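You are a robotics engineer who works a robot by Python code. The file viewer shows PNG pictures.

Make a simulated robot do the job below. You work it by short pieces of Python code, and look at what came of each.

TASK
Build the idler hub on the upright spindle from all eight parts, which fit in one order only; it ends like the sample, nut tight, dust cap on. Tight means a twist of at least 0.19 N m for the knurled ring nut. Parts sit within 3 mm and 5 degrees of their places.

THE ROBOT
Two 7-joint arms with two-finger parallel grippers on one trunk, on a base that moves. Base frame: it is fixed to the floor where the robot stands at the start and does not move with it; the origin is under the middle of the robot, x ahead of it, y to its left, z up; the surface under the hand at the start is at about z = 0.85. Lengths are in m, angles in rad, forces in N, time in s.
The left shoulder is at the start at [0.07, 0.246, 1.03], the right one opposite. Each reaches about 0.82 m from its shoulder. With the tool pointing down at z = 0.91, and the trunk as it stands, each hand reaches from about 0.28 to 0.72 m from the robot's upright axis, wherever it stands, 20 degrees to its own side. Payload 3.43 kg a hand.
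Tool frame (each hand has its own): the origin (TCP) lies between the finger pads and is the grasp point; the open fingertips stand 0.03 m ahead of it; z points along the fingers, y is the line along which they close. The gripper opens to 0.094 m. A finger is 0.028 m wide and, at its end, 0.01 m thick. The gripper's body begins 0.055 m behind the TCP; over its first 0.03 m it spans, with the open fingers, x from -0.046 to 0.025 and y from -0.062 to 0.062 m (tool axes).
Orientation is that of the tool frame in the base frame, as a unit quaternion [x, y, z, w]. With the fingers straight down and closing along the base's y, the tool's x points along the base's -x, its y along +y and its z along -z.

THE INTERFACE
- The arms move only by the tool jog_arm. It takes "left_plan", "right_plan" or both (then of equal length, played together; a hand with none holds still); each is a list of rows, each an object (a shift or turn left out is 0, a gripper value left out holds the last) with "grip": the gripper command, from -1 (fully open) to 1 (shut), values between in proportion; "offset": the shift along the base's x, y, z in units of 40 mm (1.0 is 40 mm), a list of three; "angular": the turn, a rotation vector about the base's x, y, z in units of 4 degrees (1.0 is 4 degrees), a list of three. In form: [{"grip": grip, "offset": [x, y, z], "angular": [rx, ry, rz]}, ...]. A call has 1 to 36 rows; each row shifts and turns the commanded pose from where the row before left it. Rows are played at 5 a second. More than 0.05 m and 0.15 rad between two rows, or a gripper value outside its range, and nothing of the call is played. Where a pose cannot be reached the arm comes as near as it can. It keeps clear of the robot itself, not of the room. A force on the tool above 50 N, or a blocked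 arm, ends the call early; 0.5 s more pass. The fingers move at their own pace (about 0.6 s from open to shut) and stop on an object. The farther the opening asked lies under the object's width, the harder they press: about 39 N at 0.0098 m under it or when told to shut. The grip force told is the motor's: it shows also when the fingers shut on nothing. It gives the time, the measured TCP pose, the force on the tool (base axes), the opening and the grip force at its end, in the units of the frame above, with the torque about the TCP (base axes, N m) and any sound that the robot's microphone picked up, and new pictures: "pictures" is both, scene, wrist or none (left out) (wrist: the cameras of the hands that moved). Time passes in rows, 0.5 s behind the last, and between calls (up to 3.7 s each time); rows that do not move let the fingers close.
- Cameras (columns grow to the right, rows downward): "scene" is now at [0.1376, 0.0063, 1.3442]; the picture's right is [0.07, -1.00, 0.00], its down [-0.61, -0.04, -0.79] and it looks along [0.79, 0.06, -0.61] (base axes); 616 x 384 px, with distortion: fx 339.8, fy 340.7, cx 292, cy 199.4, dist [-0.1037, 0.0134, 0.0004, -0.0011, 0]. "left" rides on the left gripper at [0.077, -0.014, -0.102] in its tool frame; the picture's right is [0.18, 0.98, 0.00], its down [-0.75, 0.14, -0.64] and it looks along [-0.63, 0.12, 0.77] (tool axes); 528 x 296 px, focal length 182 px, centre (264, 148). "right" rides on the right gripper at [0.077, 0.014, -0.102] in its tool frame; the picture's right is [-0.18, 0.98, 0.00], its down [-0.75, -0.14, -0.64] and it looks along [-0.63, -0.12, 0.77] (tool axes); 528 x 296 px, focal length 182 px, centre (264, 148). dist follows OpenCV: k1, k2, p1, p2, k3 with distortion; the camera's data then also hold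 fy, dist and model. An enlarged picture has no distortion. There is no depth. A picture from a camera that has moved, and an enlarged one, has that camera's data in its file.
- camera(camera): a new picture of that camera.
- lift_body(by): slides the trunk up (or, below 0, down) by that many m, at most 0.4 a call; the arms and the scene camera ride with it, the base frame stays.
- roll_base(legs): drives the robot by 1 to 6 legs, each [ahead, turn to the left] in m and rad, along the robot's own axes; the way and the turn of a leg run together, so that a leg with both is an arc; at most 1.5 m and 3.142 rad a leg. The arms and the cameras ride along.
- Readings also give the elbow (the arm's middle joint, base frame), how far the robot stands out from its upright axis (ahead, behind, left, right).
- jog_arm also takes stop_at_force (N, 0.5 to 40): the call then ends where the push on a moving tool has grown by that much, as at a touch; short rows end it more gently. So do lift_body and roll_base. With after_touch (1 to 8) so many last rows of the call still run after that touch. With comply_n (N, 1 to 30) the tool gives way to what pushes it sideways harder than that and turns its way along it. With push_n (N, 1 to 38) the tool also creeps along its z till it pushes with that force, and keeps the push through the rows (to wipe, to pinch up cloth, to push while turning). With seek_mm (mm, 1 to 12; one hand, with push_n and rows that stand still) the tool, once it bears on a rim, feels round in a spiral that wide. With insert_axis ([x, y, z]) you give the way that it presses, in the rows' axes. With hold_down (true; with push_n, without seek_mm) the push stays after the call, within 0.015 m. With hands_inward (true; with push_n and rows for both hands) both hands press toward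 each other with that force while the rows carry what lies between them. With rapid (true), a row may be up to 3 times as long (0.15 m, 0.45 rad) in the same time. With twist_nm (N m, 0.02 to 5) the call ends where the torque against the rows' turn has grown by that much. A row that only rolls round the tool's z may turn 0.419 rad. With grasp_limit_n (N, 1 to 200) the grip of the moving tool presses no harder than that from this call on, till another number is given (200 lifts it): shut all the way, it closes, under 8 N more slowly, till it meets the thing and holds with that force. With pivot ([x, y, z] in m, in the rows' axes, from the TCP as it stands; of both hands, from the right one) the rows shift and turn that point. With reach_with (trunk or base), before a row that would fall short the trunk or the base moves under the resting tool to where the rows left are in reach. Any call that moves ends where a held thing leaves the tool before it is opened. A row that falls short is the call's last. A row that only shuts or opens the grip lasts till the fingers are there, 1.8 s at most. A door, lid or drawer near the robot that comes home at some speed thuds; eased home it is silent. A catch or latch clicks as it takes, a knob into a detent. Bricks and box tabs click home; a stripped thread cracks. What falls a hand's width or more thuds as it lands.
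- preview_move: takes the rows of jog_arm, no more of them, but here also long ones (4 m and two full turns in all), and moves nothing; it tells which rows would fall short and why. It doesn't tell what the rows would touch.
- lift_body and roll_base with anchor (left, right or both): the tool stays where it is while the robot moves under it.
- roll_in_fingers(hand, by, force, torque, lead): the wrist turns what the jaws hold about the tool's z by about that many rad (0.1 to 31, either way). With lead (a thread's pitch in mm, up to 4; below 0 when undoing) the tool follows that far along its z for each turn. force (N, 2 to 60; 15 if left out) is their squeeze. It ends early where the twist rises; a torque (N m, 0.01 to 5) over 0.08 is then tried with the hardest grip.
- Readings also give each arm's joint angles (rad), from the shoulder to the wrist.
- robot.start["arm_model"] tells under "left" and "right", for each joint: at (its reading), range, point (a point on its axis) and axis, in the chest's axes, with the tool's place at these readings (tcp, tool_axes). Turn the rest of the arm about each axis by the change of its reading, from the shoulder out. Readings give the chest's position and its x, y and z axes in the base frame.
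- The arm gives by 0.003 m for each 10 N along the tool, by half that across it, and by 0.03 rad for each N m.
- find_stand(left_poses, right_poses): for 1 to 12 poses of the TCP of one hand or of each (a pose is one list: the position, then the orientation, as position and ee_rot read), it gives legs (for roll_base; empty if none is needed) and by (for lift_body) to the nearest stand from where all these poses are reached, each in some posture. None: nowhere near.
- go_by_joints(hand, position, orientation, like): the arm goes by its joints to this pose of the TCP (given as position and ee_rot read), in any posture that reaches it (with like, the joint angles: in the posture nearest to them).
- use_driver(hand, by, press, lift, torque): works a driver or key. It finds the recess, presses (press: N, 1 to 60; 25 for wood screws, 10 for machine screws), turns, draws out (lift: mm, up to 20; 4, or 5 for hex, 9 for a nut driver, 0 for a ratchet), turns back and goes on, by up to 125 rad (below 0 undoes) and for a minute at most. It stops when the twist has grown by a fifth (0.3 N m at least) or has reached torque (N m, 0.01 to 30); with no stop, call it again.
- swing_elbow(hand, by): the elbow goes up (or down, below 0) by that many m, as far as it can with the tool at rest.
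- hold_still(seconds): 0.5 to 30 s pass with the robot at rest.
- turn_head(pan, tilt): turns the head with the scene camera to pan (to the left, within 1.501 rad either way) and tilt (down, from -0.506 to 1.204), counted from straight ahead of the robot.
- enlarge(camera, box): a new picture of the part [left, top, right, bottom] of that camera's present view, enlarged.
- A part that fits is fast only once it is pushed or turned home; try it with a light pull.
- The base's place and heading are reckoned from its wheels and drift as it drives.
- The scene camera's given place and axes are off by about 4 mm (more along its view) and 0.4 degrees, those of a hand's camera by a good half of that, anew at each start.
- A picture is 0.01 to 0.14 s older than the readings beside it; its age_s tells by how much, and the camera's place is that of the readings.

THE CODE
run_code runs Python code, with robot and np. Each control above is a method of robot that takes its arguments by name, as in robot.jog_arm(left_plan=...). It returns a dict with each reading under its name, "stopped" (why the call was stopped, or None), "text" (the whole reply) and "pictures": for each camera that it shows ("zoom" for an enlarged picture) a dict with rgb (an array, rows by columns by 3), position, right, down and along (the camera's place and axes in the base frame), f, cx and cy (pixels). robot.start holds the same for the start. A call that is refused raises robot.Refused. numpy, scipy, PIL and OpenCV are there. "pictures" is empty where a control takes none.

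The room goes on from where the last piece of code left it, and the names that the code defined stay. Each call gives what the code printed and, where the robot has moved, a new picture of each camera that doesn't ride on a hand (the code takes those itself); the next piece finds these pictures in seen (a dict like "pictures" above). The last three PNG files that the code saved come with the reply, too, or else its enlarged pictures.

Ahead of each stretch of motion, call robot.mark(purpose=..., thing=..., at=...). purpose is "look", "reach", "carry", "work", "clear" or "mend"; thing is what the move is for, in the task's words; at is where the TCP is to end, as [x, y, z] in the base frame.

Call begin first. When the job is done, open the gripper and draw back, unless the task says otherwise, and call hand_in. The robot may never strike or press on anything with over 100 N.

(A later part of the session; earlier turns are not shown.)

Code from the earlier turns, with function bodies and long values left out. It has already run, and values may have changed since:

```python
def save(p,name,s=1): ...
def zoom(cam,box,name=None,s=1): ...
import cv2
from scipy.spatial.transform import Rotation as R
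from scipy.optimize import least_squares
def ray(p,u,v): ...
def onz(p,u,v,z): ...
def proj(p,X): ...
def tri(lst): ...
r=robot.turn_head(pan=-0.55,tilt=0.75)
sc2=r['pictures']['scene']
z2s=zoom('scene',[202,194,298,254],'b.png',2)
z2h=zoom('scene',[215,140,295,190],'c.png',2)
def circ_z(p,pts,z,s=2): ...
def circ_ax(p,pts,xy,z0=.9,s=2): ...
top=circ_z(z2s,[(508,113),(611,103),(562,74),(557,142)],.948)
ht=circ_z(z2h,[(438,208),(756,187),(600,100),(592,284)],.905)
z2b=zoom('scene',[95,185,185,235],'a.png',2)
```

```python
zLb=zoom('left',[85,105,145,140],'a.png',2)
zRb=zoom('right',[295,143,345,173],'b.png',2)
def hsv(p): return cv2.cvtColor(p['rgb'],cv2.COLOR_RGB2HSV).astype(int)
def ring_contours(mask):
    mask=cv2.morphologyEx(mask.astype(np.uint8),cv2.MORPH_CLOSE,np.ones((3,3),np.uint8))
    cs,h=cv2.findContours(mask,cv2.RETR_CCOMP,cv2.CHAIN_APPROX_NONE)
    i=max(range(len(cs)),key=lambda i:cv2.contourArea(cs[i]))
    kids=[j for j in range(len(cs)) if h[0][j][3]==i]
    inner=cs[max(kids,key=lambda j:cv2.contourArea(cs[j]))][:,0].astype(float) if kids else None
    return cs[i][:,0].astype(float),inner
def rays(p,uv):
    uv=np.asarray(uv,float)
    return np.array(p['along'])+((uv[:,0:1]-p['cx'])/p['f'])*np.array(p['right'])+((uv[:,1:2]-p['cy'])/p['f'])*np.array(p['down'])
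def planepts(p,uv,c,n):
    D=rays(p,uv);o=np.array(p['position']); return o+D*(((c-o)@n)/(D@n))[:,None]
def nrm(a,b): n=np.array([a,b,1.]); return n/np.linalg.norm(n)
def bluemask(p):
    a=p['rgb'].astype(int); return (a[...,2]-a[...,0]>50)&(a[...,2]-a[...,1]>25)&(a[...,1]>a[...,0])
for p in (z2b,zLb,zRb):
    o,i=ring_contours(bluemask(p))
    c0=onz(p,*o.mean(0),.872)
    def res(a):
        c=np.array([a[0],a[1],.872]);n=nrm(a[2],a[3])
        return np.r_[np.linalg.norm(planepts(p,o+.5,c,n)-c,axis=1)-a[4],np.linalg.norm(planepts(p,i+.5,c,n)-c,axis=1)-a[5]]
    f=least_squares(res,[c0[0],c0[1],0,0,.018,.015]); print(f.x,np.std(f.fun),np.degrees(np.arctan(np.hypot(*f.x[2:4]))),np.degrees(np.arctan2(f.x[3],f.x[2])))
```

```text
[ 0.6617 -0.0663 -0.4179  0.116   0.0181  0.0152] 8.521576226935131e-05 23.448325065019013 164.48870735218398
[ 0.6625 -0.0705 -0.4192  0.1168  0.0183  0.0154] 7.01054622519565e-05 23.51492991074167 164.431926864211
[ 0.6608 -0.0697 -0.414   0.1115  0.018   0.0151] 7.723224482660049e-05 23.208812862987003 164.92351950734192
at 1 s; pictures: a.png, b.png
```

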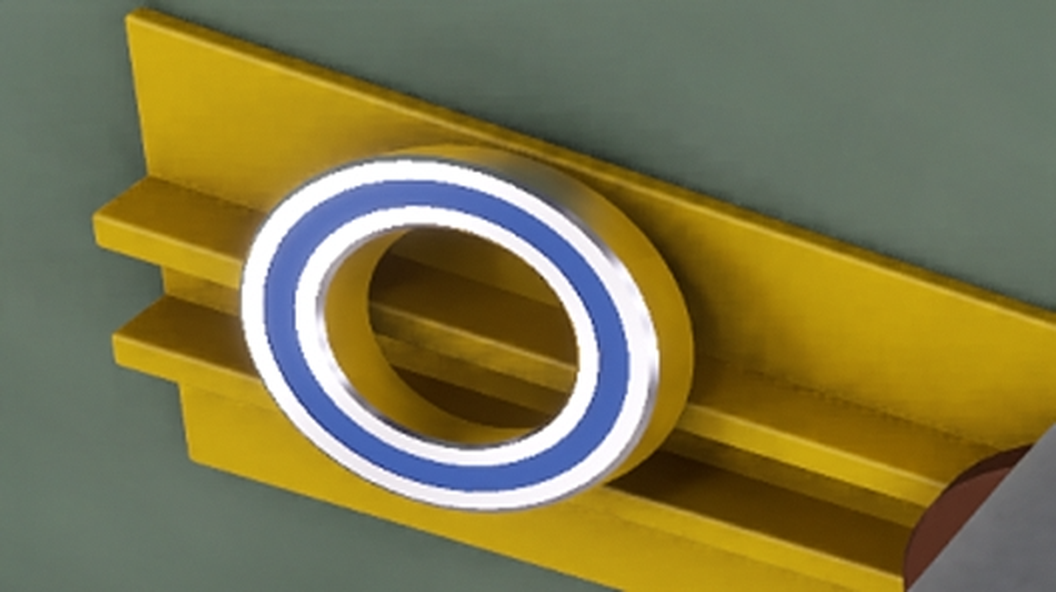

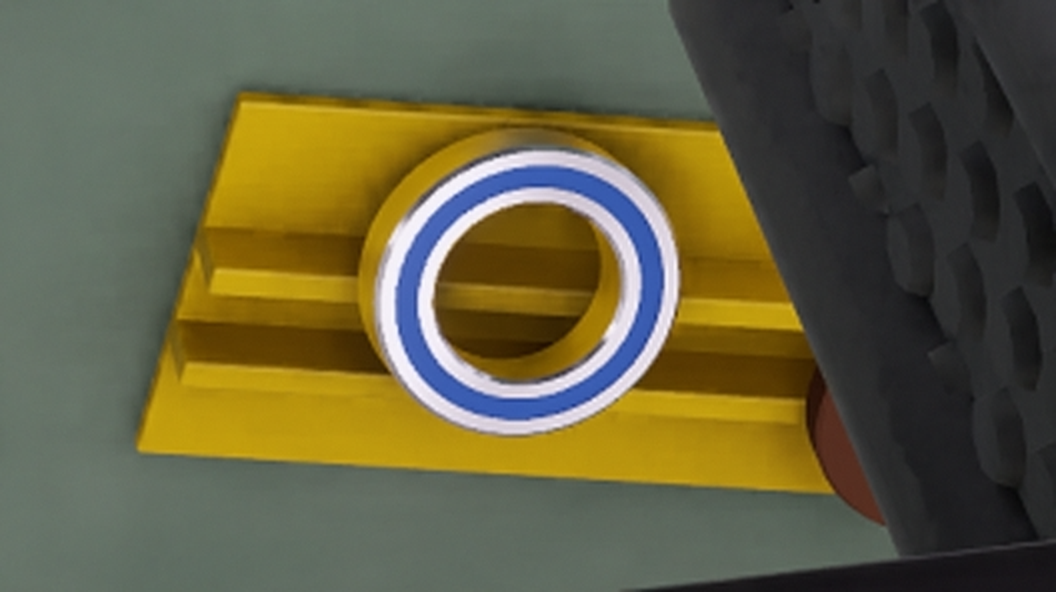

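```python
AM=robot.start['arm_model']
def fk(h,q):
    m=AM[h]; Rm=np.eye(3); t=np.zeros(3); pts=[]
    for i in range(7):
        p=np.array(m['point'][i]); a=np.array(m['axis'][i]); a=a/np.linalg.norm(a)
        pts.append(Rm@p+t)
        Ri=R.from_rotvec(a*(q[i]-m['at'][i])).as_matrix()
        t=t+Rm@(p-Ri@p); Rm=Rm@Ri
    return Rm@np.array(m['tcp'])+t, Rm@np.array(m['tool_axes']).T, np.array(pts)
def ik(h,p,Rm,q0,w=0.003):
    rg=np.array(AM[h]['range']); q0=np.clip(q0,rg[:,0]+1e-3,rg[:,1]-1e-3)
    def res(q):
        a,b,_=fk(h,q); return np.r_[a-p,.3*R.from_matrix(b@Rm.T).as_rotvec(),w*(q-q0)]
    f=least_squares(res,q0,bounds=(rg[:,0],rg[:,1])); return f.x,np.linalg.norm(f.fun[:6])
R0=R.from_quat([0,1,0,0])
def Rdown(yaw,tilt=0): # deg; tilt>0 points the fingers forward
    return R.from_euler('z',yaw,degrees=True)*R.from_euler('y',-tilt,degrees=True)*R0
print(Rdown(-15.5,23.4).as_matrix())
for dz in (-.15,-.2,-.25):
  for d in (.55,.58,.6,.62,.64):
    q,e=ik('right',np.array([.07+d,-.246,dz]),Rdown(0).as_matrix(),np.array(AM['right']['at']))
    print(dz,d,q,round(e,4))
TA=np.radians(-15.5); U=np.array([np.cos(TA),np.sin(TA),0]); V=np.array([-np.sin(TA),np.cos(TA),0])
def pose(p,r): return [float(x) for x in list(p)+list(r.as_quat())]
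rp=[pose(p,Rdown(-15.5)) for p in ([.862,-.449,.89],[.761,-.532,.89],[.758,-.671,.885],[.689,-.293,.9],[.51,-.19,1.0],[.51,-.19,.91])]
lp=[pose(p,Rdown(-15.5)) for p in ([.70,0,.895],[.735,.147,.895],[.51,-.19,1.0],[.51,-.19,.91])]
print(robot.find_stand(right_poses=rp)['text'])
print(robot.find_stand(left_poses=lp)['text'])
print(robot.find_stand(left_poses=lp,right_poses=rp)['text'])
print(robot.find_stand(right_poses=rp+lp[:2])['text'])
```

```text
[[-0.8844  0.2672  0.3827]
 [ 0.2453  0.9636 -0.1061]
 [-0.3971  0.     -0.9178]]
-0.15 0.55 [ 2.0445  0.5778  0.9148  1.3133  1.5717  1.5449 -3.002 ] 0.0235
-0.15 0.58 [ 2.0015  0.5238  0.9294  1.2132  1.5715  1.5271 -3.002 ] 0.0382
-0.15 0.6 [ 1.9745  0.4893  0.9377  1.1478  1.5715  1.5138 -3.002 ] 0.0484
-0.15 0.62 [ 1.9486  0.456   0.9451  1.0837  1.5714  1.4993 -3.002 ] 0.0591
-0.15 0.64 [ 1.9238  0.4241  0.9518  1.0213  1.5715  1.4837 -3.002 ] 0.0701
-0.2 0.55 [ 1.9442  0.5649  0.9159  1.2746  1.572   1.4723 -3.002 ] 0.0146
-0.2 0.58 [ 1.9041  0.5095  0.9312  1.1729  1.5716  1.4586 -3.002 ] 0.0298
-0.2 0.6 [ 1.8791  0.4741  0.9397  1.1067  1.5716  1.4475 -3.002 ] 0.0405
-0.2 0.62 [ 1.8551  0.4402  0.9473  1.042   1.5716  1.435  -3.002 ] 0.0515
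-0.2 0.64 [ 1.8322  0.4078  0.9542  0.9793  1.5715  1.4211 -3.002 ] 0.063
-0.25 0.55 [ 1.8366  0.5438  0.9219  1.2189  1.573   1.3987 -3.002 ] 0.0081
-0.25 0.58 [ 1.8002  0.4875  0.9375  1.1166  1.5719  1.3887 -3.002 ] 0.024
-0.25 0.6 [ 1.7775  0.4518  0.9459  1.0502  1.5717  1.3796 -3.002 ] 0.0351
-0.25 0.62 [ 1.7559  0.4176  0.9534  0.9858  1.5717  1.3688 -3.002 ] 0.0466
-0.25 0.64 [ 1.7354  0.3854  0.9601  0.9237  1.5716  1.3563 -3.002 ] 0.0584
legs: [[0.0, -0.785], [0.3182, 0.0], [0.0, 1.047]]
by: 0.1
legs: [[0.0, -0.464], [0.1677, 0.0], [0.0, 0.202]]
by: 0.0
legs: [[0.0, -0.785], [0.3182, 0.0], [0.0, 1.047]]
by: 0.1
legs: None
by: None
at 1 s; pictures: scene
```

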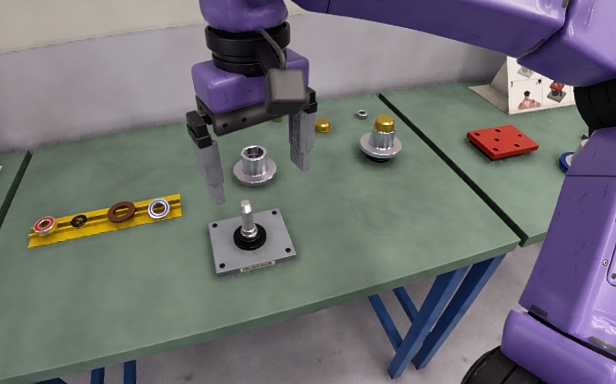

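```python
qA=np.array([2.4,.2,.3,1.3,.4,-1.4,.6]); qB=np.array([2.4,.3,.5,1.3,1.6,1.6,-2.5]); qC=np.array([2.4,.3,.5,1.3,2.6,1.6,2.5])
for nm,q0 in (('A',qA),('B',qB),('C',qC)):
  for dz in (-.14,-.24):
    for d in (.3,.45,.55,.6,.62,.63):
        q,e=ik('right',np.array([.07+d,-.246,dz]),Rdown(0).as_matrix(),q0,w=.001)
        print(nm,dz,d,q,round(e,4),fk('right',q)[2][3])
```

```text
A -0.14 0.3 [ 2.9671  0.6333  0.2066  2.3278 -0.5388 -1.1131  1.0056] 0.0 [ 0.1396 -0.4127  0.2284]
A -0.14 0.45 [ 2.6102  0.139   0.1039  1.7223  0.0672 -1.0633  0.4418] 0.0 [ 0.2409 -0.2833  0.2327]
A -0.14 0.55 [ 2.2869  0.1102  0.1519  1.1781  0.1671 -1.3302  0.4811] 0.0 [ 0.3066 -0.2737  0.1672]
A -0.14 0.6 [ 2.0514  0.0772  0.1826  0.7549  0.2559 -1.5617  0.5303] 0.0 [ 0.3397 -0.2632  0.1079]
A -0.14 0.62 [ 1.8802  0.0497  0.2118  0.4378  0.3207 -1.7483  0.583 ] 0.0 [ 0.3545 -0.2544  0.0606]
A -0.14 0.63 [ 1.751   0.023   0.227   0.1936  0.3771 -1.8883  0.6251] 0.0044 [ 0.36   -0.2463  0.0236]
A -0.24 0.3 [ 2.7045  0.0595  0.0175  2.3278 -0.0532 -0.4421  0.256 ] 0.0 [ 0.2191 -0.263   0.2495]
A -0.24 0.45 [ 2.3922  0.1029  0.0769  1.7222  0.0041 -0.7949  0.3514] 0.0 [ 0.2879 -0.2738  0.191 ]
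A -0.24 0.55 [ 2.108   0.0927  0.1277  1.1779  0.1053 -1.1059  0.4002] 0.0 [ 0.333  -0.2693  0.1226]
A -0.24 0.6 [ 1.887   0.0661  0.1565  0.7547  0.1947 -1.3496  0.4447] 0.0 [ 0.3539 -0.2608  0.0622]
A -0.24 0.62 [ 1.7205  0.0421  0.1793  0.4373  0.259  -1.536   0.4887] 0.0 [ 0.3605 -0.2532  0.0144]
A -0.24 0.63 [ 1.5929  0.0194  0.192   0.1935  0.3104 -1.6719  0.5233] 0.0045 [ 0.3601 -0.2462 -0.0226]
B -0.14 0.3 [ 2.8279  0.9484  0.3991  2.3277  1.6298  1.4117 -2.6541] 0.0 [ 0.1509 -0.4748  0.1611]
B -0.14 0.45 [ 2.3886  0.6754  0.6316  1.7221  1.7591  1.4172 -2.915 ] 0.0 [ 0.2494 -0.4136  0.1566]
B -0.14 0.55 [ 2.0634  0.5794  0.9155  1.3189  1.5714  1.5592 -3.002 ] 0.0256 [ 0.3033 -0.3851  0.1049]
B -0.14 0.6 [ 1.9926  0.4915  0.9379  1.154   1.5714  1.5268 -3.002 ] 0.0503 [ 0.3203 -0.3618  0.0933]
B -0.14 0.62 [ 1.9664  0.4583  0.9452  1.0901  1.5714  1.5119 -3.002 ] 0.0609 [ 0.326  -0.3528  0.0883]
B -0.14 0.63 [ 1.9537  0.4423  0.9486  1.0587  1.5714  1.504  -3.002 ] 0.0663 [ 0.3287 -0.3484  0.0857]
B -0.24 0.3 [ 2.5318  0.8964  0.3565  2.3276  1.4621  1.1168 -2.4245] 0.0 [ 0.2008 -0.466   0.139 ]
B -0.24 0.45 [ 2.1796  0.6619  0.6118  1.722   1.7053  1.1854 -2.7743] 0.0 [ 0.2797 -0.4108  0.1168]
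B -0.24 0.55 [ 1.8582  0.5488  0.921   1.2312  1.5721  1.4138 -3.002 ] 0.0092 [ 0.3237 -0.3771  0.0564]
B -0.24 0.6 [ 1.798   0.4567  0.9446  1.0625  1.5715  1.3934 -3.002 ] 0.0359 [ 0.3373 -0.3524  0.0441]
B -0.24 0.62 [ 1.7759  0.4226  0.9521  0.9979  1.5714  1.3823 -3.002 ] 0.0473 [ 0.3416 -0.343   0.0391]
B -0.24 0.63 [ 1.7653  0.4062  0.9555  0.9664  1.5715  1.3761 -3.002 ] 0.0532 [ 0.3436 -0.3384  0.0366]
C -0.14 0.3 [2.9671 0.0535 0.0191 2.2824 2.8398 0.8249 3.002 ] 0.0153 [ 0.1493 -0.2612  0.2797]
C -0.14 0.45 [2.611  0.1299 0.097  1.7223 2.6513 1.0612 3.002 ] 0.0 [ 0.2408 -0.2809  0.2331]
C -0.14 0.55 [2.2781 0.1566 0.2171 1.178  2.4698 1.3428 2.9146] 0.0 [ 0.3069 -0.2851  0.1646]
C -0.14 0.6 [2.0459 0.1019 0.2421 0.7546 2.4085 1.5684 2.7711] 0.0 [ 0.3399 -0.2687  0.1066]
C -0.14 0.62 [1.8786 0.0553 0.2359 0.4372 2.359  1.7501 2.6509] 0.0 [ 0.3545 -0.2554  0.0603]
C -0.14 0.63 [1.7513 0.021  0.2065 0.1936 2.3305 1.8876 2.5562] 0.0045 [ 0.36   -0.2463  0.0236]
C -0.24 0.3 [ 2.7141  0.1263 -0.0362  2.2903  2.8623  0.5329  3.002 ] 0.0278 [ 0.2159 -0.2838  0.2491]
C -0.24 0.45 [2.3953 0.0454 0.0341 1.7222 2.8467 0.786  3.002 ] 0.0 [ 0.2881 -0.2584  0.1924]
C -0.24 0.55 [2.0973 0.1538 0.2132 1.1778 2.5159 1.1226 3.002 ] 0.0 [ 0.3327 -0.2844  0.1193]
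C -0.24 0.6 [1.8781 0.1077 0.2562 0.7544 2.4537 1.3608 2.8602] 0.0 [ 0.3537 -0.2699  0.0601]
C -0.24 0.62 [1.7157 0.0617 0.2639 0.4366 2.4086 1.5415 2.7458] 0.0 [ 0.3605 -0.2564  0.0136]
C -0.24 0.63 [1.5918 0.0239 0.2357 0.1934 2.3961 1.6729 2.6573] 0.0045 [ 0.3601 -0.2463 -0.0226]
at 1 s; pictures: none, as the robot has not moved
```

```python
from scipy.optimize import minimize
RT=np.array([[.862,-.449],[.761,-.532],[.758,-.671],[.689,-.293],[.51,-.19]]);LT=np.array([[.70,0],[.735,.147],[.722,.087],[.51,-.19]])
def sh(a,s): c,n=np.cos(a[2]),np.sin(a[2]); return a[:2]+np.array([[c,-n],[n,c]])@np.array([.07,s*.246])
e=[onz(sc2,u,v,.85) for u,v in [(0,378),(250,320),(517,242)]]; print([x@U for x in e],[x@V for x in e])
for hd in (-15,-5,0,5,10,15,20,25):
  for D in (.6,.615):
    h=np.radians(hd)
    f=minimize(lambda a:a@U[:2],[.2,-.2],constraints=[dict(type='ineq',fun=lambda a:np.r_[D-np.linalg.norm(RT-sh(np.r_[a,h],-1),axis=1),D-np.linalg.norm(LT-sh(np.r_[a,h],1),axis=1)])])
    a=np.r_[f.x,h]; print(hd,D,f.x,round(f.fun,3),np.linalg.norm(RT-sh(a,-1),axis=1),np.linalg.norm(LT-sh(a,1),axis=1))
```

```text
[np.float64(0.3844069711526643), np.float64(0.3872650165526507), np.float64(0.3934798289925128)] [np.float64(0.3539567396760384), np.float64(-0.017142770681610464), np.float64(-0.5393437728858586)]
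-15 0.6 [ 0.2742 -0.0551] 0.279 [0.6    0.5311 0.6    0.4113 0.2615] [0.3373 0.33   0.3259 0.3695]
-15 0.615 [ 0.2603 -0.0486] 0.264 [0.615  0.5464 0.615  0.4249 0.271 ] [0.3526 0.3442 0.3409 0.3798]
-5 0.6 [ 0.2298 -0.0597] 0.237 [0.6    0.5311 0.6    0.4113 0.2615] [0.4193 0.4153 0.4115 0.4148]
-5 0.615 [ 0.216  -0.0532] 0.222 [0.615  0.5464 0.615  0.4249 0.271 ] [0.4346 0.4296 0.4265 0.4271]
0 0.6 [ 0.2081 -0.0648] 0.218 [0.6    0.5311 0.6    0.4113 0.2615] [0.4591 0.4582 0.4538 0.4376]
0 0.615 [ 0.1943 -0.0583] 0.203 [0.615  0.5464 0.615  0.4249 0.271 ] [0.4744 0.4725 0.4687 0.4506]
5 0.6 [ 0.187  -0.0719] 0.199 [0.6    0.5311 0.6    0.4113 0.2615] [0.4981 0.5008 0.4954 0.4603]
5 0.615 [ 0.1731 -0.0654] 0.184 [0.615  0.5464 0.615  0.4249 0.271 ] [0.5134 0.5151 0.5103 0.4738]
10 0.6 [ 0.1665 -0.0807] 0.182 [0.6    0.5311 0.6    0.4113 0.2615] [0.5362 0.543  0.5364 0.4827]
10 0.615 [ 0.1526 -0.0742] 0.167 [0.615  0.5464 0.615  0.4249 0.271 ] [0.5514 0.5572 0.5511 0.4967]
15 0.6 [ 0.1468 -0.0913] 0.166 [0.6    0.5311 0.6    0.4113 0.2615] [0.5733 0.5845 0.5764 0.5046]
15 0.615 [ 0.133  -0.0848] 0.151 [0.615  0.5464 0.615  0.4249 0.271 ] [0.5884 0.5986 0.5911 0.5191]
20 0.6 [ 0.1545 -0.071 ] 0.168 [0.5831 0.5224 0.6    0.3849 0.2237] [0.5931 0.6    0.5938 0.5289]
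20 0.615 [ 0.1399 -0.065 ] 0.152 [0.5989 0.5381 0.615  0.3998 0.2351] [0.6089 0.615  0.6093 0.5435]
25 0.6 [ 0.179  -0.0412] 0.183 [0.5584 0.5103 0.5999 0.3476 0.1696] [0.6    0.6    0.5966 0.5469]
25 0.615 [ 0.1643 -0.0377] 0.168 [0.5734 0.5243 0.6126 0.3626 0.183 ] [0.615  0.615  0.6118 0.5596]
at 1 s; pictures: none, as the robot has not moved
```

```python
st=np.array([.168,-.165,np.radians(10)]); zc=1.13
def tochest(p,r,st=st,zc=zc):
    Rb=R.from_euler('z',st[2]); return Rb.inv().apply(np.array(p)-[st[0],st[1],zc]),(Rb.inv()*r).as_matrix()
for yaw in (-30,-60,-90):
  for p in ([.862,-.449,.89],[.761,-.532,.89],[.758,-.671,.885],[.689,-.293,.9],[.51,-.19,1.03],[.51,-.19,.93]):
    q,e=ik('right',*tochest(p,Rdown(yaw)),np.array([2.4,.4,.5,1.5,1.8,1.5,-2.2]),w=.001); print(yaw,p,q,round(e,4))
for yaw in (-15,-45):
  for p in ([.70,0,.895],[.735,.147,.895],[.51,-.19,1.0],[.51,-.19,.91]):
    q,e=ik('left',*tochest(p,Rdown(yaw)),qA,w=.001); print(yaw,p,q,round(e,4))
robot.mark(purpose='look',thing='the room between the robot and the bench',at=[0.3877,-0.17,1.1236])
r=robot.turn_head(pan=-0.25,tilt=1.15)
sc3=r['pictures']['scene']; save(sc3,'a.png',2); print({k:v for k,v in sc3.items() if k!='rgb'})
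```

```text
-30 [0.862, -0.449, 0.89] [ 1.9003  0.5727  0.5812  0.9089  1.9402  1.396  -2.8074] 0.0
-30 [0.761, -0.532, 0.89] [ 2.3167  0.9365  0.3101  1.4733  1.7722  1.2441 -2.6711] 0.0
-30 [0.758, -0.671, 0.885] [ 2.2277  1.1818  0.4472  1.2177  1.5721  1.4062 -3.002 ] 0.0096
-30 [0.689, -0.293, 0.9] [ 2.286   0.5928  0.5491  1.8522  1.783   1.1067 -1.9614] 0.0
-30 [0.51, -0.19, 1.03] [ 2.662   0.4991  0.8943  2.2637  2.0004  1.2803 -1.5764] 0.0
-30 [0.51, -0.19, 0.93] [ 2.4168  0.4199  0.8156  2.3109  1.7596  1.036  -1.3008] 0.0
-60 [0.862, -0.449, 0.89] [ 1.909   0.5613  0.551   0.9091  1.9738  1.3854 -2.289 ] 0.0
-60 [0.761, -0.532, 0.89] [ 2.3262  0.9182  0.2838  1.4735  1.8039  1.2267 -2.1519] 0.0
-60 [0.758, -0.671, 0.885] [ 2.268   1.0668  0.2552  1.1607  1.8131  1.3337 -2.5605] 0.0
-60 [0.689, -0.293, 0.9] [ 2.308   0.5616  0.5143  1.8524  1.834   1.0734 -1.4475] 0.0
-60 [0.51, -0.19, 1.03] [ 2.7456  0.4348  0.8249  2.2638  2.1165  1.2081 -1.1027] 0.0
-60 [0.51, -0.19, 0.93] [ 2.4768  0.3652  0.7701  2.311   1.8527  0.9633 -0.7993] 0.0
-90 [0.862, -0.449, 0.89] [ 1.919   0.5472  0.5148  0.9093  2.0147  1.3731 -1.7722] 0.0
-90 [0.761, -0.532, 0.89] [ 2.338   0.8915  0.2474  1.4736  1.8503  1.2021 -1.6358] 0.0
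-90 [0.758, -0.671, 0.885] [ 2.276   1.0512  0.2259  1.1609  1.8456  1.3195 -2.0411] 0.0
-90 [0.689, -0.293, 0.9] [ 2.3441  0.5026  0.4543  1.8525  1.9308  1.0149 -0.9478] 0.0
-90 [0.51, -0.19, 1.03] [ 2.8817  0.3039  0.7167  2.2639  2.3443  1.0976 -0.7041] 0.0
-90 [0.51, -0.19, 0.93] [ 2.7252  0.0667  0.6034  2.3111  2.4337  0.6746 -0.5669] 0.0
-15 [0.7, 0, 0.895] [ 2.2369 -0.1569  0.3427  1.4023  0.0319 -0.9931  0.3179] 0.0
-15 [0.735, 0.147, 0.895] [ 2.1254  0.0953  0.239   1.2211 -0.0134 -1.1078  0.0986] 0.0
-15 [0.51, -0.19, 1.0] [ 2.8391 -0.3056  0.8668  1.842   0.2203 -1.0233  0.7766] 0.0
-15 [0.51, -0.19, 0.91] [ 2.6245 -0.3996  0.8263  1.8557 -0.017  -0.7763  0.8275] 0.0
-45 [0.7, 0, 0.895] [ 2.1951 -0.058   0.4518  1.4023 -0.1574 -1.0299 -0.0781] 0.0
-45 [0.735, 0.147, 0.895] [ 2.1008  0.1757  0.3511  1.2211 -0.1662 -1.142  -0.3315] 0.0
-45 [0.51, -0.19, 1.0] [ 2.7237 -0.2166  0.9277  1.8419  0.0129 -1.0475  0.4204] 0.0
-45 [0.51, -0.19, 0.91] [ 2.5881 -0.3689  0.8411  1.8557 -0.0979 -0.7886  0.3695] 0.0
{'position': array([ 0.1085, -0.0149,  1.3068]), 'right': array([-0.247, -0.969,  0.   ]), 'down': array([-0.8839,  0.2253, -0.4098]), 'along': array([ 0.3971, -0.1012, -0.9122]), 'f': 339.8, 'cx': 292.0, 'cy': 199.4, 'fy': 340.7, 'dist': array([-0.1037,  0.0134,  0.0004, -0.0011,  0.    ]), 'model': 'radial', 'age_s': 0.038}
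at 3 s; pictures: scene, a.png
```

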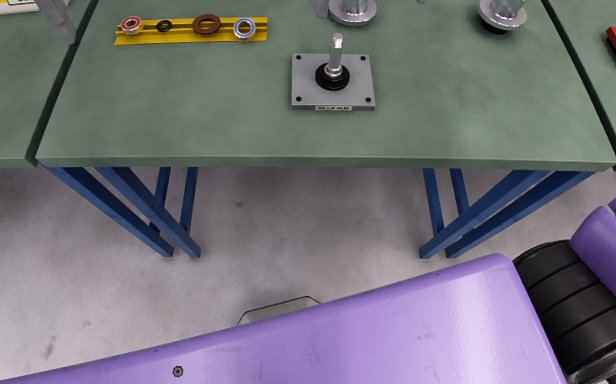

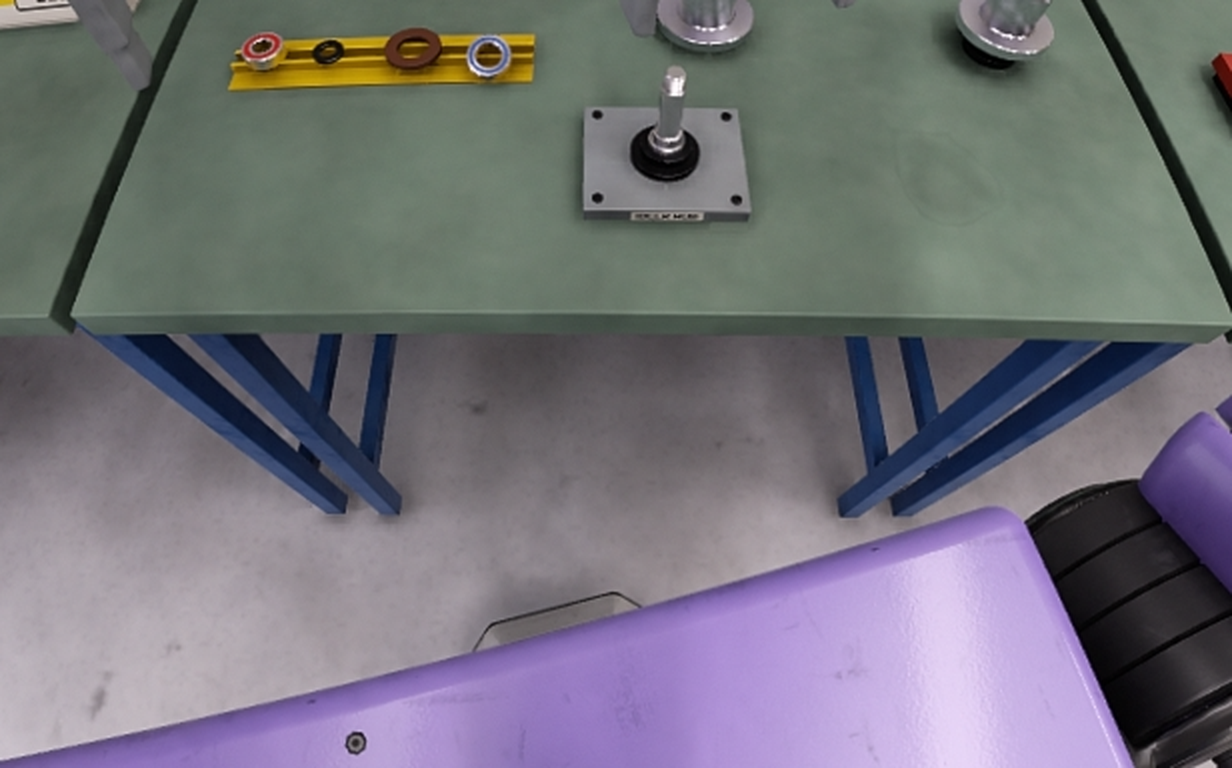

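```python
z3s=zoom('scene',[283,25,385,115]); z3b=zoom('scene',[110,0,275,55])
robot.mark(purpose='reach',thing='the seal ring (a stand that reaches all parts)',at=[0.615,0.065,1.173])
r=robot.lift_body(by=0.1); print(r['stopped'])
r=robot.roll_base(legs=[[0,-0.931],[0.268,0],[0,1.088]])
print(r['text'])
```

```text
None
t: 12.0
left_position: [0.6165, 0.0606, 1.1737]
left_ee_rot: [-0.082, 0.997, -0.001, 0.0]
left_ft_force: [-0.6, 0.3, -0.2]
left_torque: [0.02, -0.02, 0.02]
left_width: 0.0941
left_finger_force: 0.0
left_joint angles: [2.913, 0.045, 0.155, 1.567, 0.403, -1.621, 0.642]
left_elbow: [0.2851, 0.0584, 1.4093]
right_position: [0.5732, -0.3259, 1.2234]
right_ee_rot: [-0.083, 0.997, 0.0, 0.0]
right_ft_force: [0.6, 0.2, 0.2]
right_torque: [0.03, 0.01, 0.02]
right_width: 0.0938
right_finger_force: 0.0
right_joint angles: [2.777, 0.703, 0.995, 1.813, 1.733, 2.108, -2.964]
right_elbow: [0.3949, -0.6044, 1.3464]
trunk travel left (down, up): [-0.71, 0.13]
robot x, y, heading: [0.1624, -0.2187, 0.165]
stands out: [0.552, 0.272, 0.309, 0.492]
chest position: [0.163, -0.2222, 1.1297]
chest axes: [[0.9867, 0.1627, -0.0001], [-0.1627, 0.9867, -0.0002], [0.0001, 0.0003, 1.0]]
head pan, tilt: [-0.25, 1.148]
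at 12 s; pictures: scene, 029_zoom.png, 030_zoom.png
```

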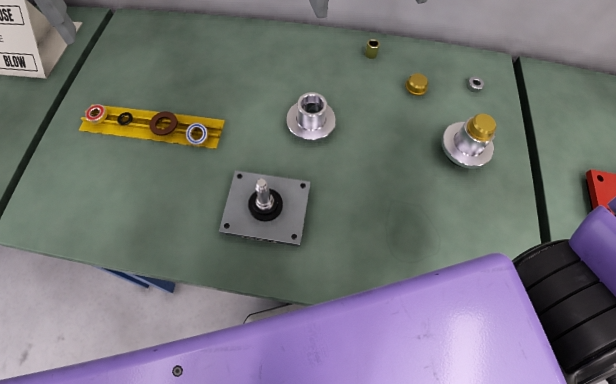

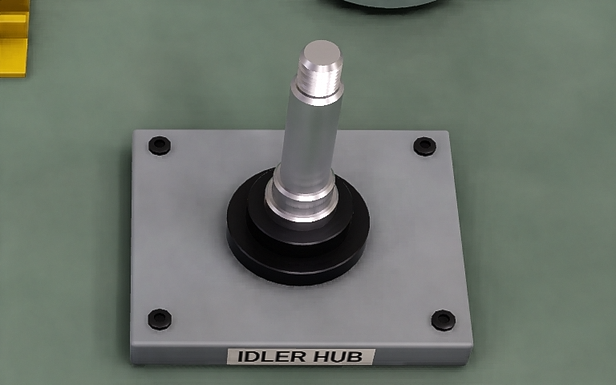

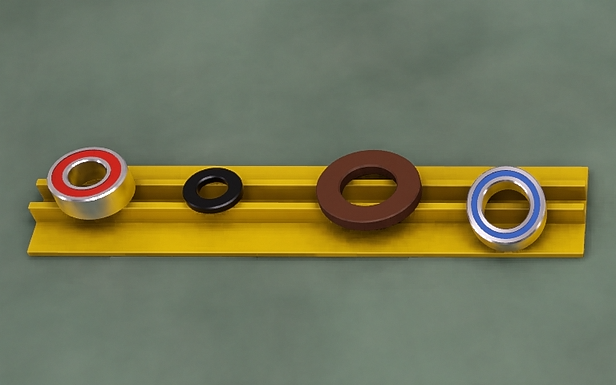

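```python
S=dict(r)
sc4=seen['scene']
z4sp=zoom('scene',[340,28,404,68],'a.png',2)
z4cn=zoom('scene',[398,55,494,115],'b.png',2)
z4h=zoom('scene',[268,88,356,143],'c.png',2)
```

```text
at 12 s; pictures: a.png, b.png, c.png
```

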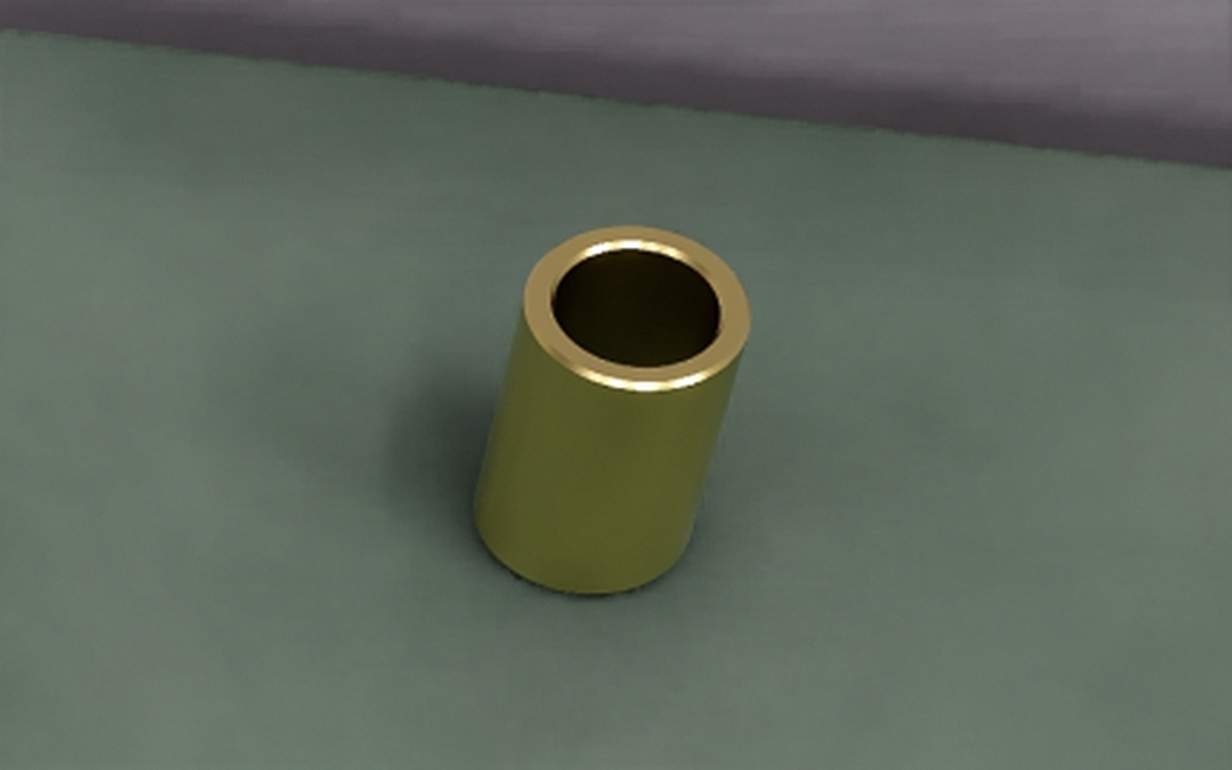

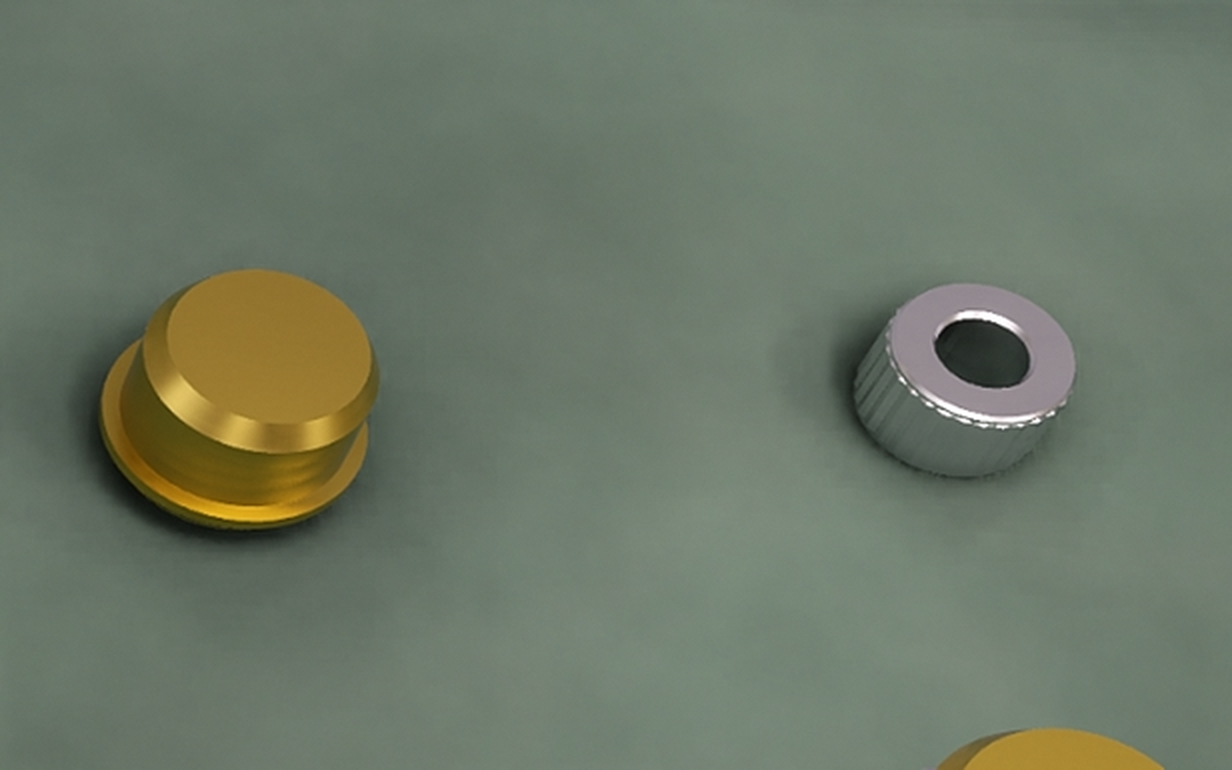

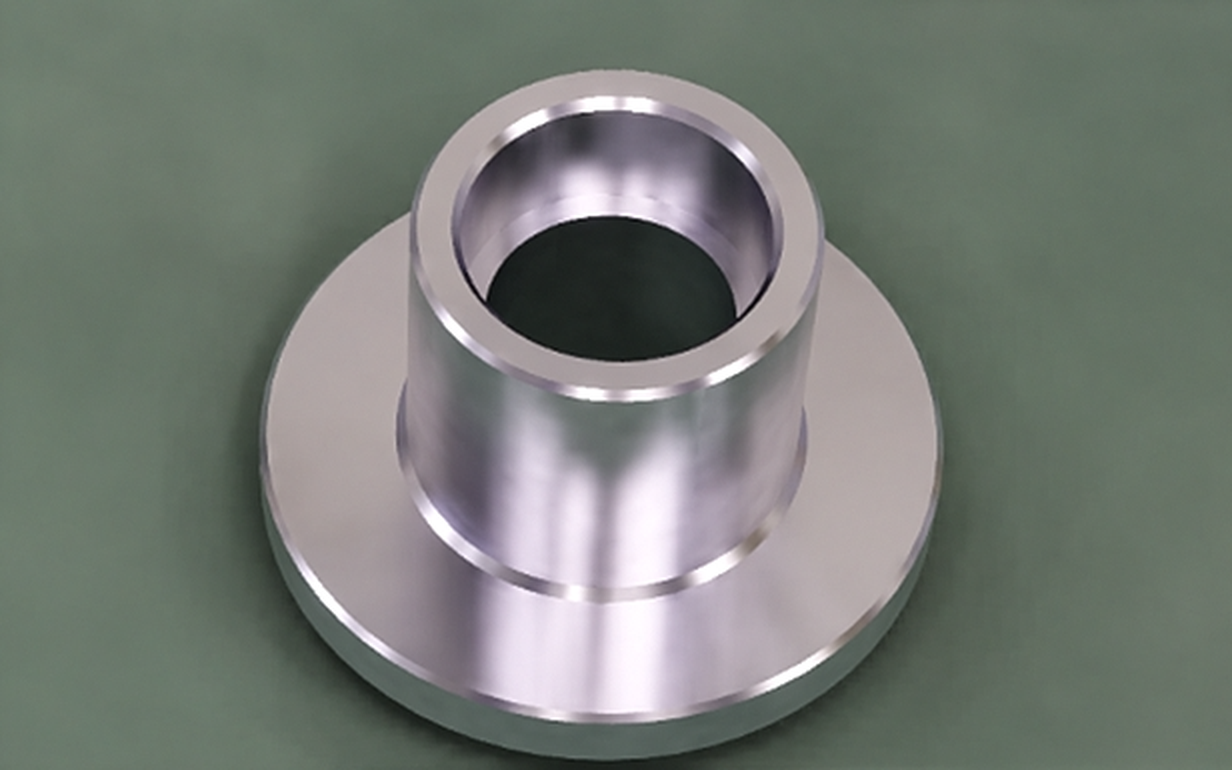

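```python
z4s=zoom('scene',[205,167,329,247],'a.png',2)
z4sm=zoom('scene',[420,108,520,172],'b.png',2)
z4b=zoom('scene',[75,80,231,178],'c.png',2)
```

```text
at 12 s; pictures: a.png, b.png, c.png
```

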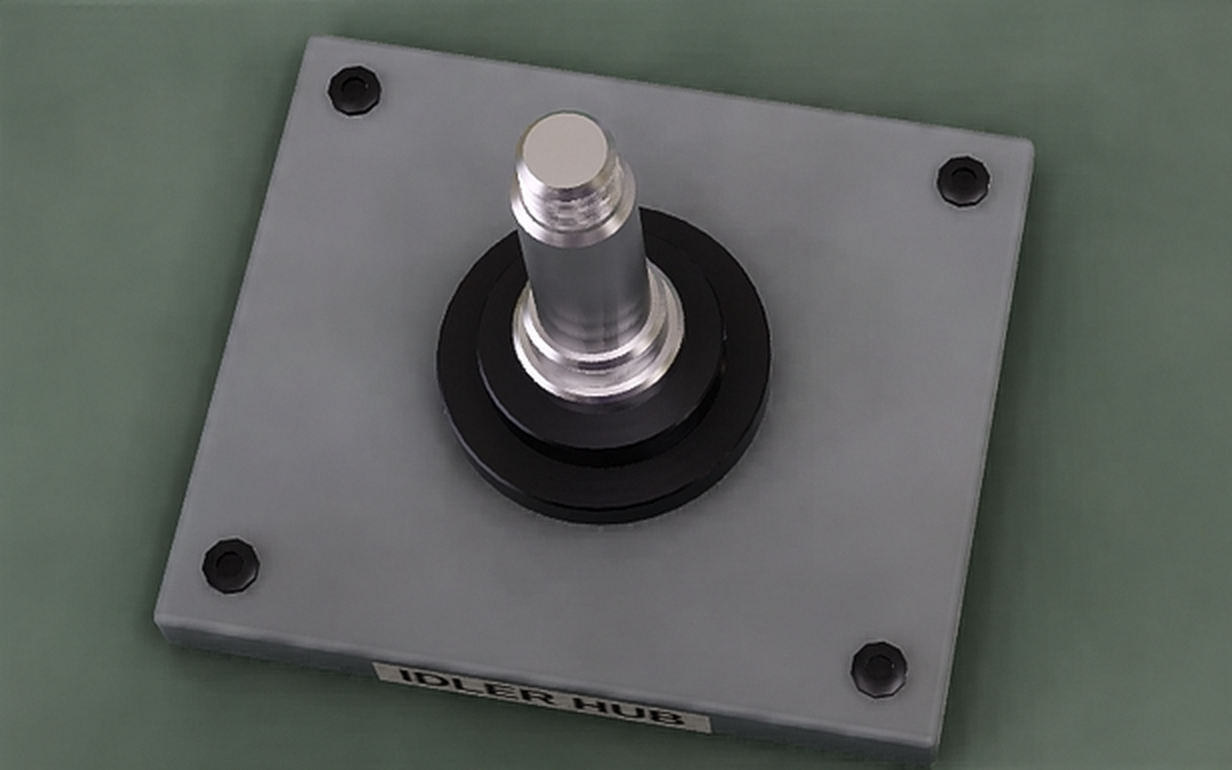

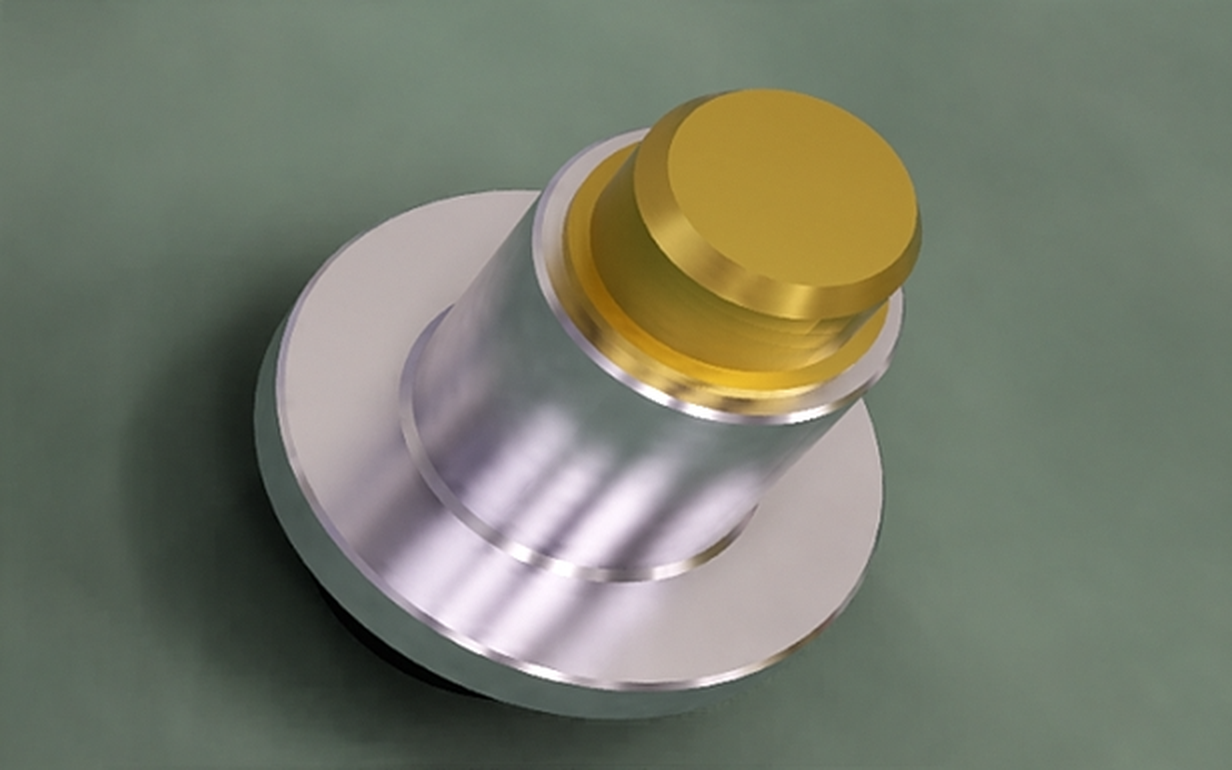

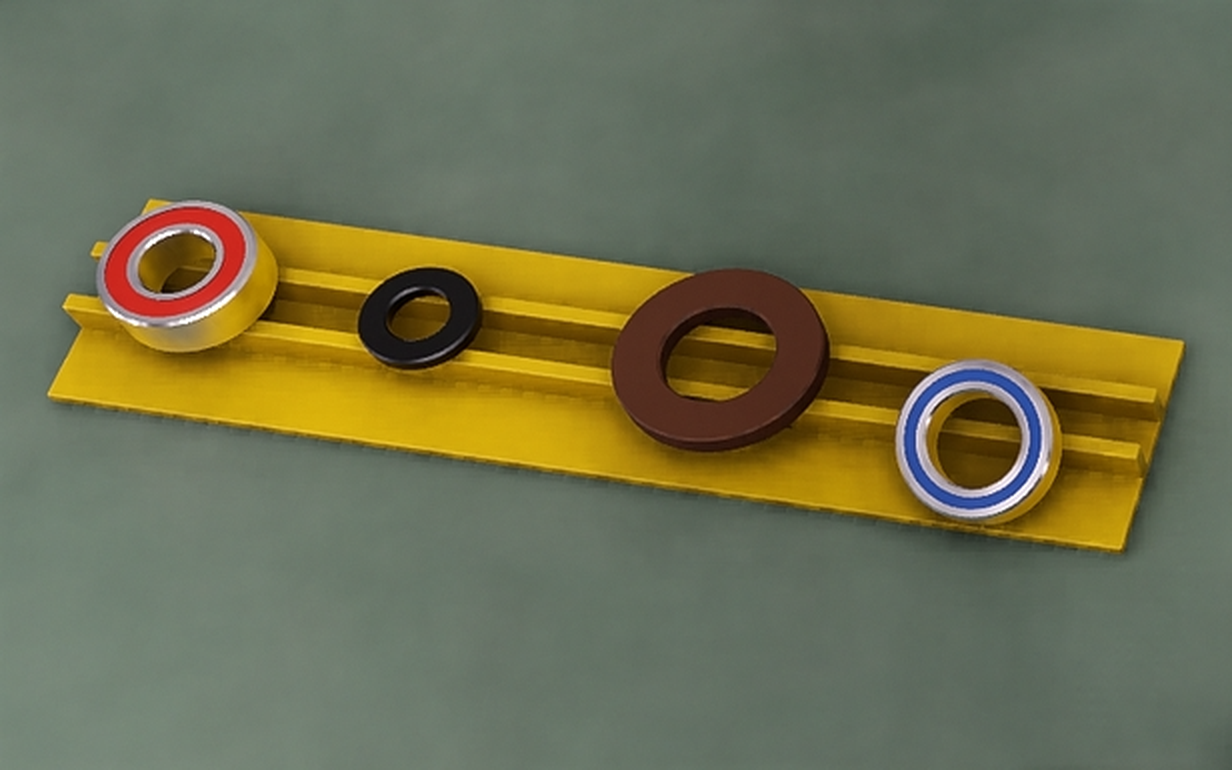

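```python
def circ_ax(p,pts,xy,z0=.9,s=2):
    def res(a):
        P=np.array([onz(p,u/s,v/s,a[0])[:2] for u,v in pts])
        return (np.linalg.norm(P-xy,axis=1)-a[1])/(p['position'][2]-a[0])
    f=least_squares(res,[z0,.015]); return np.array([f.x[0],2*f.x[1],np.abs(f.fun).max()])
def zfor(p,pt,xy,d,z0=.9,s=2):
    f=least_squares(lambda a:np.linalg.norm(onz(p,pt[0]/s,pt[1]/s,a[0])[:2]-xy)-d/2,[z0]); return f.x[0]
top=circ_z(z4s,[(522,150),(608,150),(565,112),(565,187)],.948); print('spindle',top)
for n,pts,z0 in [('thr',[(515,165),(617,160),(567,202)],.946),('shaft',[(510,197),(637,192),(573,248)],.933),('sseat',[(512,328),(685,320),(598,400)],.88),('bl2',[(436,360),(772,350),(603,508)],.866)]: print(n,circ_ax(z4s,pts,top[:2],z0))
sp=circ_z(z4sp,[(474,510),(590,595),(692,535),(520,575),(660,578)],.85);print('spacer',sp)
print(circ_ax(z4sp,[(524,297),(752,318),(630,225),(645,393)],sp[:2],.885),circ_ax(z4sp,[(554,302),(721,315),(632,249),(642,367)],sp[:2],.885))
ht=circ_z(z4h,[(451,228),(785,228),(618,95),(618,361)],.905);print('hub',ht)
for n,pts,z0 in [('od',[(410,240),(826,235),(618,402)],.903),('bore',[(458,238),(777,238),(618,111)],.903),('step',[(486,300),(613,215),(737,305),(530,243),(700,246)],.888),('fl',[(259,450),(943,445),(603,724)],.86)]: print(n,circ_ax(z4h,pts,ht[:2],z0))
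print('fl bottom',zfor(z4h,(603,761),ht[:2],.099,.85))
cp=circ_z(z4cn,[(168,333),(371,358),(255,269),(285,421)],.88);print('cap',cp)
print(circ_ax(z4cn,[(143,350),(380,378),(275,454)],cp[:2],.876),circ_ax(z4cn,[(102,405),(368,440),(250,521)],cp[:2],.857))
nt=circ_z(z4cn,[(853,395),(965,478),(900,458),(1030,457)],.85);print('nut',nt)
print(circ_ax(z4cn,[(891,335),(1074,362),(965,283),(1000,416)],nt[:2],.865))
print(circ_z(z4cn,[(891,335),(1074,362),(965,283),(1000,416)],.866))
sm=circ_z(z4sm,[(668,165),(917,210),(770,88),(820,287)],.94);print('sample',sm)
for n,pts,z0 in [('capod',[(635,185),(921,232),(805,319)],.936),('capfl',[(568,232),(887,305),(765,396)],.92),('hubtop',[(532,240),(904,305),(770,425)],.914),('fl',[(277,390),(884,485),(640,692),(520,190)],.87)]: print(n,circ_ax(z4sm,pts,sm[:2],z0))
print('seal',circ_z(z4b,[(612,365),(823,340),(738,268),(700,440)],.867))
print('washer',circ_z(z4b,[(358,322),(477,308),(430,267),(405,363)],.865))
print('red',circ_z(z4b,[(96,277),(258,250),(192,200),(160,328)],.875))
for u,v in [(49,396),(1122,548),(1185,341),(150,199)]: print(onz(z4b,u/2,v/2,.852))
for u,v in [(66,307),(1137,457),(1157,387),(98,242)]: print(onz(z4b,u/2,v/2,.862))
pr=robot.camera(camera='right')['pictures']['right']; save(pr,'a.png',2)
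pl=robot.camera(camera='left')['pictures']['left']; save(pl,'b.png',2)
```

```text
spindle [ 0.5092 -0.192   0.0067]
thr [0.9458 0.0164 0.0001]
shaft [0.9331 0.0206 0.0004]
sseat [0.8812 0.0305 0.001 ]
bl2 [0.8675 0.0605 0.001 ]
spacer [ 0.8676 -0.4514  0.0141]
[0.8817 0.0287 0.0007] [0.8818 0.0206 0.0006]
hub [ 0.6883 -0.2923  0.0227]
od [0.9036 0.0567 0.0001]
bore [0.9029 0.0435 0.0001]
step [0.8861 0.0353 0.0013]
fl [0.8593 0.0992 0.0001]
fl bottom 0.8499209073131875
cap [ 0.7575 -0.5272  0.0178]
[0.8755 0.042  0.0003] [0.8619 0.048  0.0002]
nut [ 0.7597 -0.6674  0.0174]
[0.8637 0.0323 0.0018]
[ 0.7582 -0.6648  0.0161]
sample [ 0.5996 -0.5888  0.0187]
capod [0.9357 0.043  0.0001]
capfl [0.9206 0.0496 0.0009]
hubtop [0.918  0.0576 0.0001]
fl [0.8731 0.1009 0.0003]
seal [0.7013 0.0012 0.0278]
washer [0.7224 0.0832 0.0158]
red [0.7367 0.1435 0.0211]
[0.7142 0.1865 0.852 ]
[ 0.6407 -0.103   0.852 ]
[ 0.7062 -0.1198  0.852 ]
[0.7803 0.1704 0.852 ]
[0.7356 0.1799 0.862 ]
[ 0.662  -0.1088  0.862 ]
[ 0.6839 -0.1141  0.862 ]
[0.7573 0.1751 0.862 ]
at 12 s; pictures: a.png, b.png
```

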